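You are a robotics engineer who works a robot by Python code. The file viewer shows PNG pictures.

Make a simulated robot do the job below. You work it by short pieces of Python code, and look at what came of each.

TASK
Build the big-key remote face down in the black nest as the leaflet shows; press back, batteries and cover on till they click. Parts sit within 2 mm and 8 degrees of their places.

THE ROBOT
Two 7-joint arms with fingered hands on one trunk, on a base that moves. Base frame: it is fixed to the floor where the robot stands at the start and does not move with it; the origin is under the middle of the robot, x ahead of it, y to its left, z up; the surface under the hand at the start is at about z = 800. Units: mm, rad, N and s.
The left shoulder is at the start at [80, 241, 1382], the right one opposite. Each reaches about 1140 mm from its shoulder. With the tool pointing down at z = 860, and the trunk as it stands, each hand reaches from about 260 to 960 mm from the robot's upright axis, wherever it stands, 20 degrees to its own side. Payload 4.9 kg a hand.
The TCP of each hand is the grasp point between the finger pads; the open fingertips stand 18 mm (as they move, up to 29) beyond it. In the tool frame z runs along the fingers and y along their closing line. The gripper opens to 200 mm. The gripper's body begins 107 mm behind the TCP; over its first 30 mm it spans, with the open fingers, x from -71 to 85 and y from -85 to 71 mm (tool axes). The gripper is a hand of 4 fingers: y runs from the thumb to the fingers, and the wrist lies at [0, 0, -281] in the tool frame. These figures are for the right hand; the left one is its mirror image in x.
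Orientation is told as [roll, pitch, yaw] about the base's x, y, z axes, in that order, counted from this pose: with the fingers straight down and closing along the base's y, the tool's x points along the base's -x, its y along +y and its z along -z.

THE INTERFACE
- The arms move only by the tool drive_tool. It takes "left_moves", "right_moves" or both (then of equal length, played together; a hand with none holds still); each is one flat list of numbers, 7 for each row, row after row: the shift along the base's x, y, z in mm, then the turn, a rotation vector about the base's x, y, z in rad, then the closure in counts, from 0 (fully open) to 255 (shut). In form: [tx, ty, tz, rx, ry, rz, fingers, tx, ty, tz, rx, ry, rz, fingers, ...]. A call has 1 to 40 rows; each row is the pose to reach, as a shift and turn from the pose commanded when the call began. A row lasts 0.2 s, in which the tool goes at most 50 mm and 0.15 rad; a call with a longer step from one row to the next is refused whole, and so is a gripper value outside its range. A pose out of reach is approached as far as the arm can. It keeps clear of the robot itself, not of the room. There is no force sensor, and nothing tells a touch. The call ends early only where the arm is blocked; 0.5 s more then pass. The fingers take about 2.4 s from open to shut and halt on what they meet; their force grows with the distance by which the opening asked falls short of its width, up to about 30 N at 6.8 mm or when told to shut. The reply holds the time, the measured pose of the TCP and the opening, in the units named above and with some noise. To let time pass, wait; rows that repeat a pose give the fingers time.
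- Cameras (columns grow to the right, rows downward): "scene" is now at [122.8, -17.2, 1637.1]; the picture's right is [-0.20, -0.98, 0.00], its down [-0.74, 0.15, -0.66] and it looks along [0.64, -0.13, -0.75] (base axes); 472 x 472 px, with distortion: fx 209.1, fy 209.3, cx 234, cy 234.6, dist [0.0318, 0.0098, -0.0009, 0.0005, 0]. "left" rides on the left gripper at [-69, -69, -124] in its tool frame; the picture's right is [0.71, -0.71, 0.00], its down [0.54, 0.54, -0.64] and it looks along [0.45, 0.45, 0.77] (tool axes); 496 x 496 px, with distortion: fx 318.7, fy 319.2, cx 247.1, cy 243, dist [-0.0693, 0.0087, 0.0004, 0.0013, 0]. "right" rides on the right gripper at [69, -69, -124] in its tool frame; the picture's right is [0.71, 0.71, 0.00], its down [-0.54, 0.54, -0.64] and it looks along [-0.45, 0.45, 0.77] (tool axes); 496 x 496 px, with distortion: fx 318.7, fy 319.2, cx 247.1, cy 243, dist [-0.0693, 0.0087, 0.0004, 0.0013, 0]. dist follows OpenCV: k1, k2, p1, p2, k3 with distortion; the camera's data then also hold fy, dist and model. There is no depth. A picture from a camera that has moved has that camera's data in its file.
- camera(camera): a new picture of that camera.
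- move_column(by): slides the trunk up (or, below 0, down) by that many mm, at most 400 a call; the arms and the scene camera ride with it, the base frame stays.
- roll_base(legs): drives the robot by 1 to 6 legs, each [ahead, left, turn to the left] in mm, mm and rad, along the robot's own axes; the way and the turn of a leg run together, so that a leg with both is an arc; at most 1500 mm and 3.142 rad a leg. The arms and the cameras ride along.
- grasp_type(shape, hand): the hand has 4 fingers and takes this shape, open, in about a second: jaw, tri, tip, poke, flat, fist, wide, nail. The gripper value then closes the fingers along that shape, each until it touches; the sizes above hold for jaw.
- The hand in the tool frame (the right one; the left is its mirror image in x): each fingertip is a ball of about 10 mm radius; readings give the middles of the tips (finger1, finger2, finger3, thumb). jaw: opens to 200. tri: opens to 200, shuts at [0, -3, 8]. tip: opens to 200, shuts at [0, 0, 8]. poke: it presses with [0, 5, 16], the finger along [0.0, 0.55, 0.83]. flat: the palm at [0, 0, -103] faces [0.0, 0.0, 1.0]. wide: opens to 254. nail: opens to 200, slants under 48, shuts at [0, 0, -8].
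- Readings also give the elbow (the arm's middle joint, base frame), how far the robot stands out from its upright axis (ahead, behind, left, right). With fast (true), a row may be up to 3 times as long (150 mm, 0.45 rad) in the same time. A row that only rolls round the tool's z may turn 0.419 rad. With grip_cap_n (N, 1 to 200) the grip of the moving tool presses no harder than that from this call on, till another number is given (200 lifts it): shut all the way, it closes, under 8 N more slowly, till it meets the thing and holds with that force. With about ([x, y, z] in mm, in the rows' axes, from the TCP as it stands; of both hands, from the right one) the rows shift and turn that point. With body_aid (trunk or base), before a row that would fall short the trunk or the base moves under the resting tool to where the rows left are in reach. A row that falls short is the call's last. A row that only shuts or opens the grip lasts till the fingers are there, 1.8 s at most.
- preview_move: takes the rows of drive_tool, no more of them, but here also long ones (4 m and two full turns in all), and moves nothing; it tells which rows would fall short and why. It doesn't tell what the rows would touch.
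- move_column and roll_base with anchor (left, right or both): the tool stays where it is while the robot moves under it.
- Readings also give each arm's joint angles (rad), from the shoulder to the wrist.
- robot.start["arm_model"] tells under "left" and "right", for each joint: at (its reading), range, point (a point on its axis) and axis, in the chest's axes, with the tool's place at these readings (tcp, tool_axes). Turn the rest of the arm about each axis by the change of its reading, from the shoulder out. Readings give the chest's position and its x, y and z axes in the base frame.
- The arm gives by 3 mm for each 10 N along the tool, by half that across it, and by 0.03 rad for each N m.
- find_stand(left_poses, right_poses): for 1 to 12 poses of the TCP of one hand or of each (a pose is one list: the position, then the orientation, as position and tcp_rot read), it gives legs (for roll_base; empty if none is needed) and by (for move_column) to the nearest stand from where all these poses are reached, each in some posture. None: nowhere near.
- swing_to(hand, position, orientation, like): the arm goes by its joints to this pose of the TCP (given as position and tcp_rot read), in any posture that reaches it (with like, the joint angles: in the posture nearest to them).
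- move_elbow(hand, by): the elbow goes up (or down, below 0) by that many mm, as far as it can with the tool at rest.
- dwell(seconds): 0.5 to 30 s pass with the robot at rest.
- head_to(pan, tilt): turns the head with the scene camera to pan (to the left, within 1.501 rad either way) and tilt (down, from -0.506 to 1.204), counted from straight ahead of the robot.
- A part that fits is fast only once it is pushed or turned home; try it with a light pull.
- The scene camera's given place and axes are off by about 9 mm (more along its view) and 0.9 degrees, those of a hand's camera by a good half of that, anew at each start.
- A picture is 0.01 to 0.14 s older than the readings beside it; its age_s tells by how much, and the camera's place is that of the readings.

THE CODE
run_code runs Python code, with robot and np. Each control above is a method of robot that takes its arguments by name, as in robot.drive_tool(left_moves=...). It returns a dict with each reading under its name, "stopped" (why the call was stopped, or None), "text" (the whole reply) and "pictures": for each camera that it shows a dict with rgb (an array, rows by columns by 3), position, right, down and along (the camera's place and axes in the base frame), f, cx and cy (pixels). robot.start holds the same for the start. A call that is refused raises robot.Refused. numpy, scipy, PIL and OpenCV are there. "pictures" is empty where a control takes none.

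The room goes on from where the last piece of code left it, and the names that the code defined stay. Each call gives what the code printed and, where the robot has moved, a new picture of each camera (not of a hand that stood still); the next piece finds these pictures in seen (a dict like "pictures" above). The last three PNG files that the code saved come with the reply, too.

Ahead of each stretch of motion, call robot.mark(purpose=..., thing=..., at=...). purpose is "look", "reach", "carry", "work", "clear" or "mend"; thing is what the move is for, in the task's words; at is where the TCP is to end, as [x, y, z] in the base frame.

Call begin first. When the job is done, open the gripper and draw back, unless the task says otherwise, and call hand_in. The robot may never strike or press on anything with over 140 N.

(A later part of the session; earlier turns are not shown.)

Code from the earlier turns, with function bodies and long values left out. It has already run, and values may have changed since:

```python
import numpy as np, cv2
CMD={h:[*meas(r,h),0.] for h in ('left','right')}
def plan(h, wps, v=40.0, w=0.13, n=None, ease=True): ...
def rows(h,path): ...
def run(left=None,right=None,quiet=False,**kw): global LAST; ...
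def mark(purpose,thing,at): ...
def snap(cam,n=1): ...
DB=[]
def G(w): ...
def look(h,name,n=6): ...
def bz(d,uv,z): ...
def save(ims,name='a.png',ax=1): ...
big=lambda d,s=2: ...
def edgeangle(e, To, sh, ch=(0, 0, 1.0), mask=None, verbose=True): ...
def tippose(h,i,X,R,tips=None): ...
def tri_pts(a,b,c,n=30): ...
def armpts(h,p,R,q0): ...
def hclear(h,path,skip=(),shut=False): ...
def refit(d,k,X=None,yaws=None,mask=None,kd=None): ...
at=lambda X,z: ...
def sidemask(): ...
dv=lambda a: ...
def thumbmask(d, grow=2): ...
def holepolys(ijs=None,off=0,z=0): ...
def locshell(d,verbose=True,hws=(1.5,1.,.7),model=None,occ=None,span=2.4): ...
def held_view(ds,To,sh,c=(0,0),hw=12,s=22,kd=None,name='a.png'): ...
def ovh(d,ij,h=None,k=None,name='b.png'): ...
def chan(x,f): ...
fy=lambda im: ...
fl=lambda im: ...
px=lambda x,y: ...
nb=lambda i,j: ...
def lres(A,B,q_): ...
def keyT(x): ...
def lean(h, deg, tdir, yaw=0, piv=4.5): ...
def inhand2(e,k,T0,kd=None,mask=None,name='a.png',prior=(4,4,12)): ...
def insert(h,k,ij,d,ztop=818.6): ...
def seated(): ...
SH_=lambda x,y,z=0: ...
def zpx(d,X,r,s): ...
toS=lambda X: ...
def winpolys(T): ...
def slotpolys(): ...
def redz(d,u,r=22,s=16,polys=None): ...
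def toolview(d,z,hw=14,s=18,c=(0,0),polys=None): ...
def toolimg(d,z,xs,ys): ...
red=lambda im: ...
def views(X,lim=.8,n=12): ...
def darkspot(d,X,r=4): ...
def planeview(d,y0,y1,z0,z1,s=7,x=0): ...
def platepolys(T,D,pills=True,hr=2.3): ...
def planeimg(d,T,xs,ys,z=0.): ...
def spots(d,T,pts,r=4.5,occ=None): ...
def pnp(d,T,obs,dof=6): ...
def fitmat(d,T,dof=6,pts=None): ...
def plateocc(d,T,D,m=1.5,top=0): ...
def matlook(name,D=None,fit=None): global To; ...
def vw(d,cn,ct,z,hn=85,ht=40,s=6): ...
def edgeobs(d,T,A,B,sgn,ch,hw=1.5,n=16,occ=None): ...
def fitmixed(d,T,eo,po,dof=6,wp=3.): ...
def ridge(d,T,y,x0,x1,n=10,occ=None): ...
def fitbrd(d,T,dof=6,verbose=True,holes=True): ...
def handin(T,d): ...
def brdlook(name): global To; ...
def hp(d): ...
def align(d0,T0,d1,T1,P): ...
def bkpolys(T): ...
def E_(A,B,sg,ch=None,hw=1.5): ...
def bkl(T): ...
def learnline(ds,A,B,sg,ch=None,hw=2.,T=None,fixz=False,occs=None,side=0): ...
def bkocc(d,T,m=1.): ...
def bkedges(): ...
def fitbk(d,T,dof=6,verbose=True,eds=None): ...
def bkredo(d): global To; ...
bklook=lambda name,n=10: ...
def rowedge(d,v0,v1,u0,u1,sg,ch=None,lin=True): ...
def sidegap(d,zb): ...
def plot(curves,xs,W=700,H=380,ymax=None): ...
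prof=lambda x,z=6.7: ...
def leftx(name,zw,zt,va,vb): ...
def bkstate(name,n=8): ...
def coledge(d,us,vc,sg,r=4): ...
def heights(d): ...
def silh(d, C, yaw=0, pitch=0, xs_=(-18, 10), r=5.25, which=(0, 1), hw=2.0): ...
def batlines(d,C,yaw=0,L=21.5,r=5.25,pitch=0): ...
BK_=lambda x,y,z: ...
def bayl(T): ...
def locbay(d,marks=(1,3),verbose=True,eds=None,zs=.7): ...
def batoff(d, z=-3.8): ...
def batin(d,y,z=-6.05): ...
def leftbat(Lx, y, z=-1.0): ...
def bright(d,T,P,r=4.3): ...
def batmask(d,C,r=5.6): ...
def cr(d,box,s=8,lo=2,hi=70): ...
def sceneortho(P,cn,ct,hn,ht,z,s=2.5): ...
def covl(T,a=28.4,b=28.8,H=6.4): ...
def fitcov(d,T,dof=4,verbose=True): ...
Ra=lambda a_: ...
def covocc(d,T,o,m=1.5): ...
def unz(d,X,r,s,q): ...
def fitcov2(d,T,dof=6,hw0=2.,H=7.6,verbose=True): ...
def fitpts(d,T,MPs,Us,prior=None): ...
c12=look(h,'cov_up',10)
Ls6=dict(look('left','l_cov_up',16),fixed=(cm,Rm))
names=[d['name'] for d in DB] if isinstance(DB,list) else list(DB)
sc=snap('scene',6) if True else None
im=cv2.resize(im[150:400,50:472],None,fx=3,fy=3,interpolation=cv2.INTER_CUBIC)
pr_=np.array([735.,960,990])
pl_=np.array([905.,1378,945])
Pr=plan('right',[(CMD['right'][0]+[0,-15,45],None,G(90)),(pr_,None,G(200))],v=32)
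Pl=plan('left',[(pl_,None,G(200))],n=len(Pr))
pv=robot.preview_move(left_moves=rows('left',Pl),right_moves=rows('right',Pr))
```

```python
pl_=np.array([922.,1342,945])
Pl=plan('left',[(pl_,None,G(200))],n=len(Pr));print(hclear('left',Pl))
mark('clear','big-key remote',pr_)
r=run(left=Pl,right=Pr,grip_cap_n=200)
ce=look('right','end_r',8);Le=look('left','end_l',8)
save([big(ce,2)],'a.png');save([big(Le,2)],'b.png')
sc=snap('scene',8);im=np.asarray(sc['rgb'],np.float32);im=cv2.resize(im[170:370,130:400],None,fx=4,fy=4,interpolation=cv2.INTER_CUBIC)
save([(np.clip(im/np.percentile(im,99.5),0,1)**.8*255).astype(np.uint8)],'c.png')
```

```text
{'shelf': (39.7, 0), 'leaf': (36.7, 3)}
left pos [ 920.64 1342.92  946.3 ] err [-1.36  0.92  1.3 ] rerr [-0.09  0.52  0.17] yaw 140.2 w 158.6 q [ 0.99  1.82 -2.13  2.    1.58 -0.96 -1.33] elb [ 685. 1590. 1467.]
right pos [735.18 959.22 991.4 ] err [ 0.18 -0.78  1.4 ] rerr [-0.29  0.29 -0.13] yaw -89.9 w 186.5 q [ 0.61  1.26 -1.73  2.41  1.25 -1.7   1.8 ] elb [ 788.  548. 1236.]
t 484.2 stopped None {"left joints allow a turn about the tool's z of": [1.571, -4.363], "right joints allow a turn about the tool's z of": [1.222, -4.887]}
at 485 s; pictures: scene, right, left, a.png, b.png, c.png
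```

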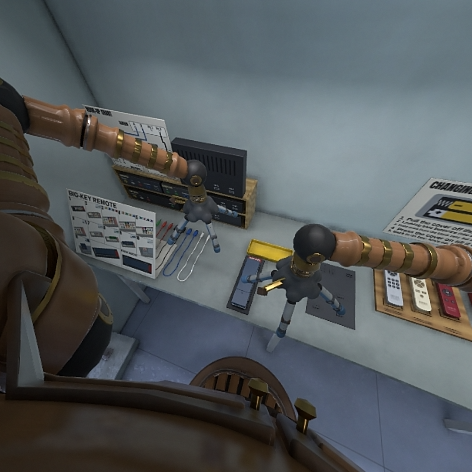

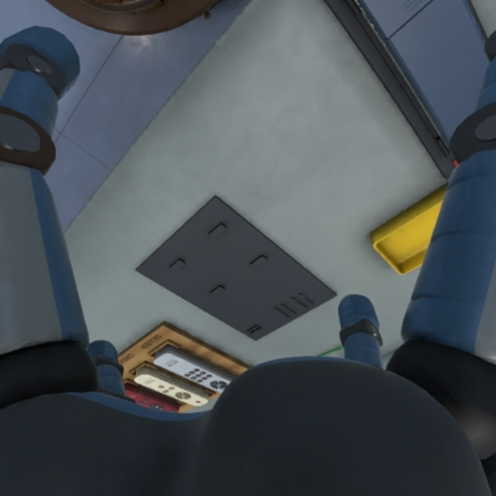

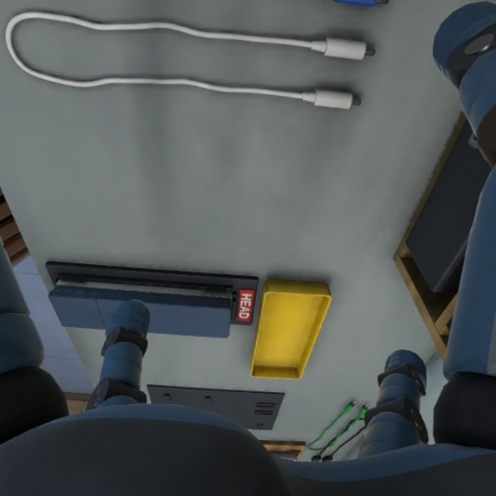

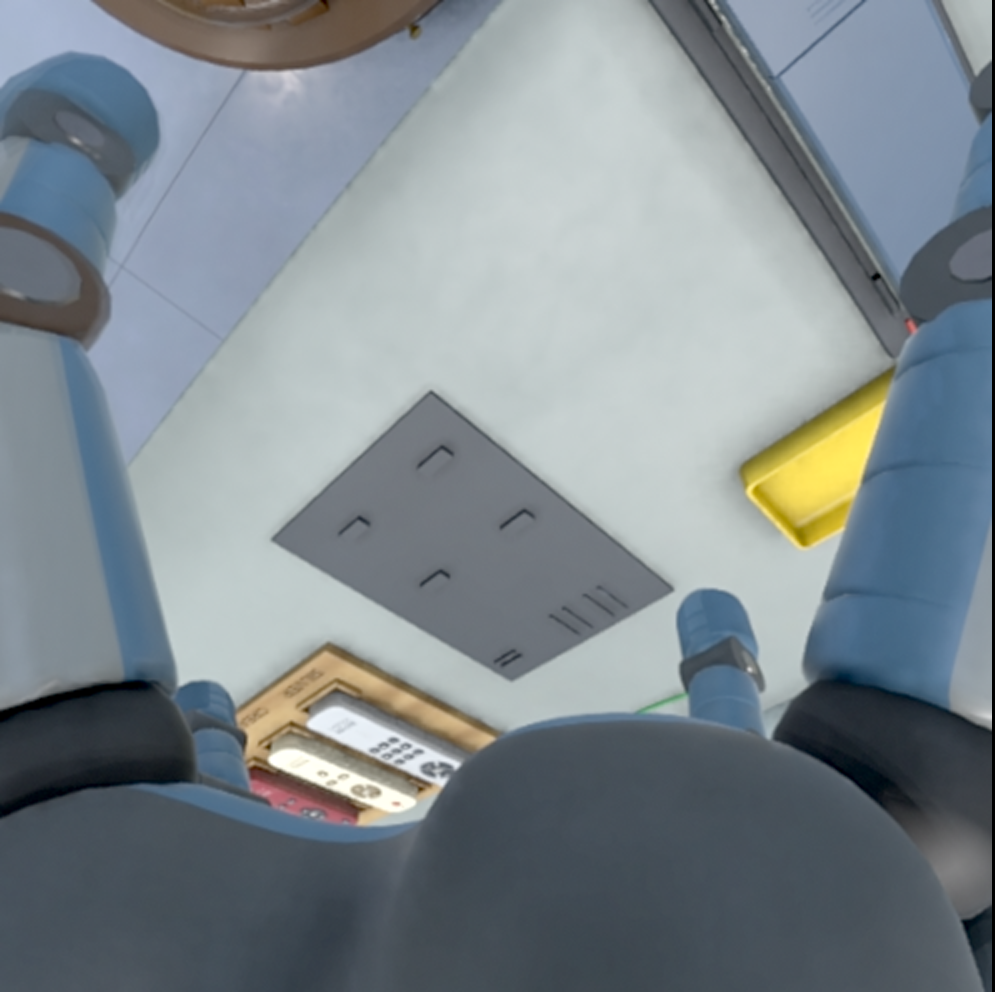

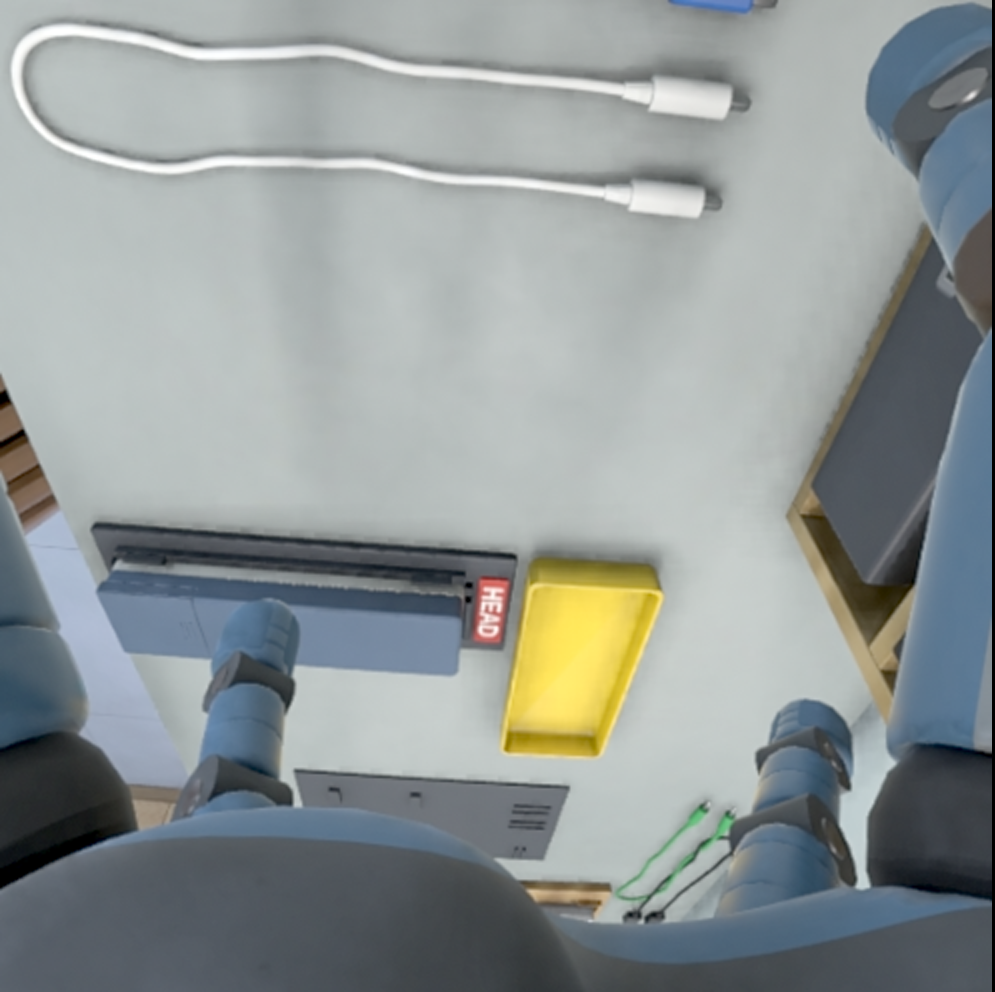

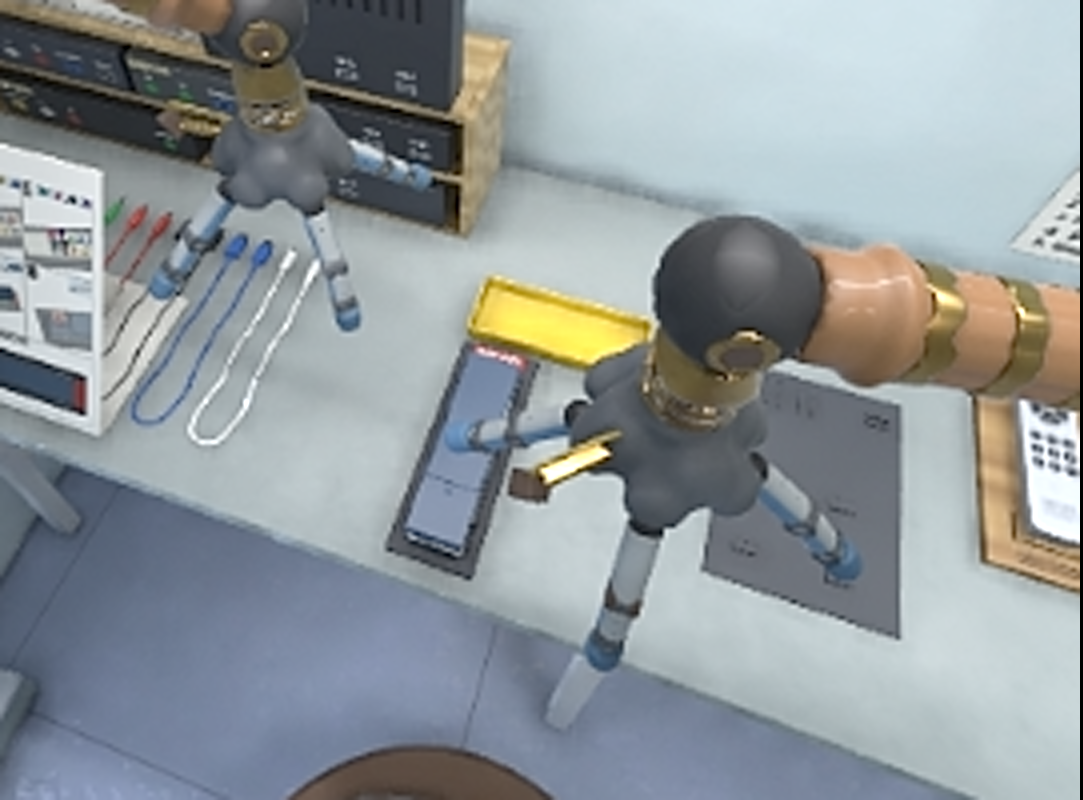

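Request:
hand_in()

```text
Handed in.
```

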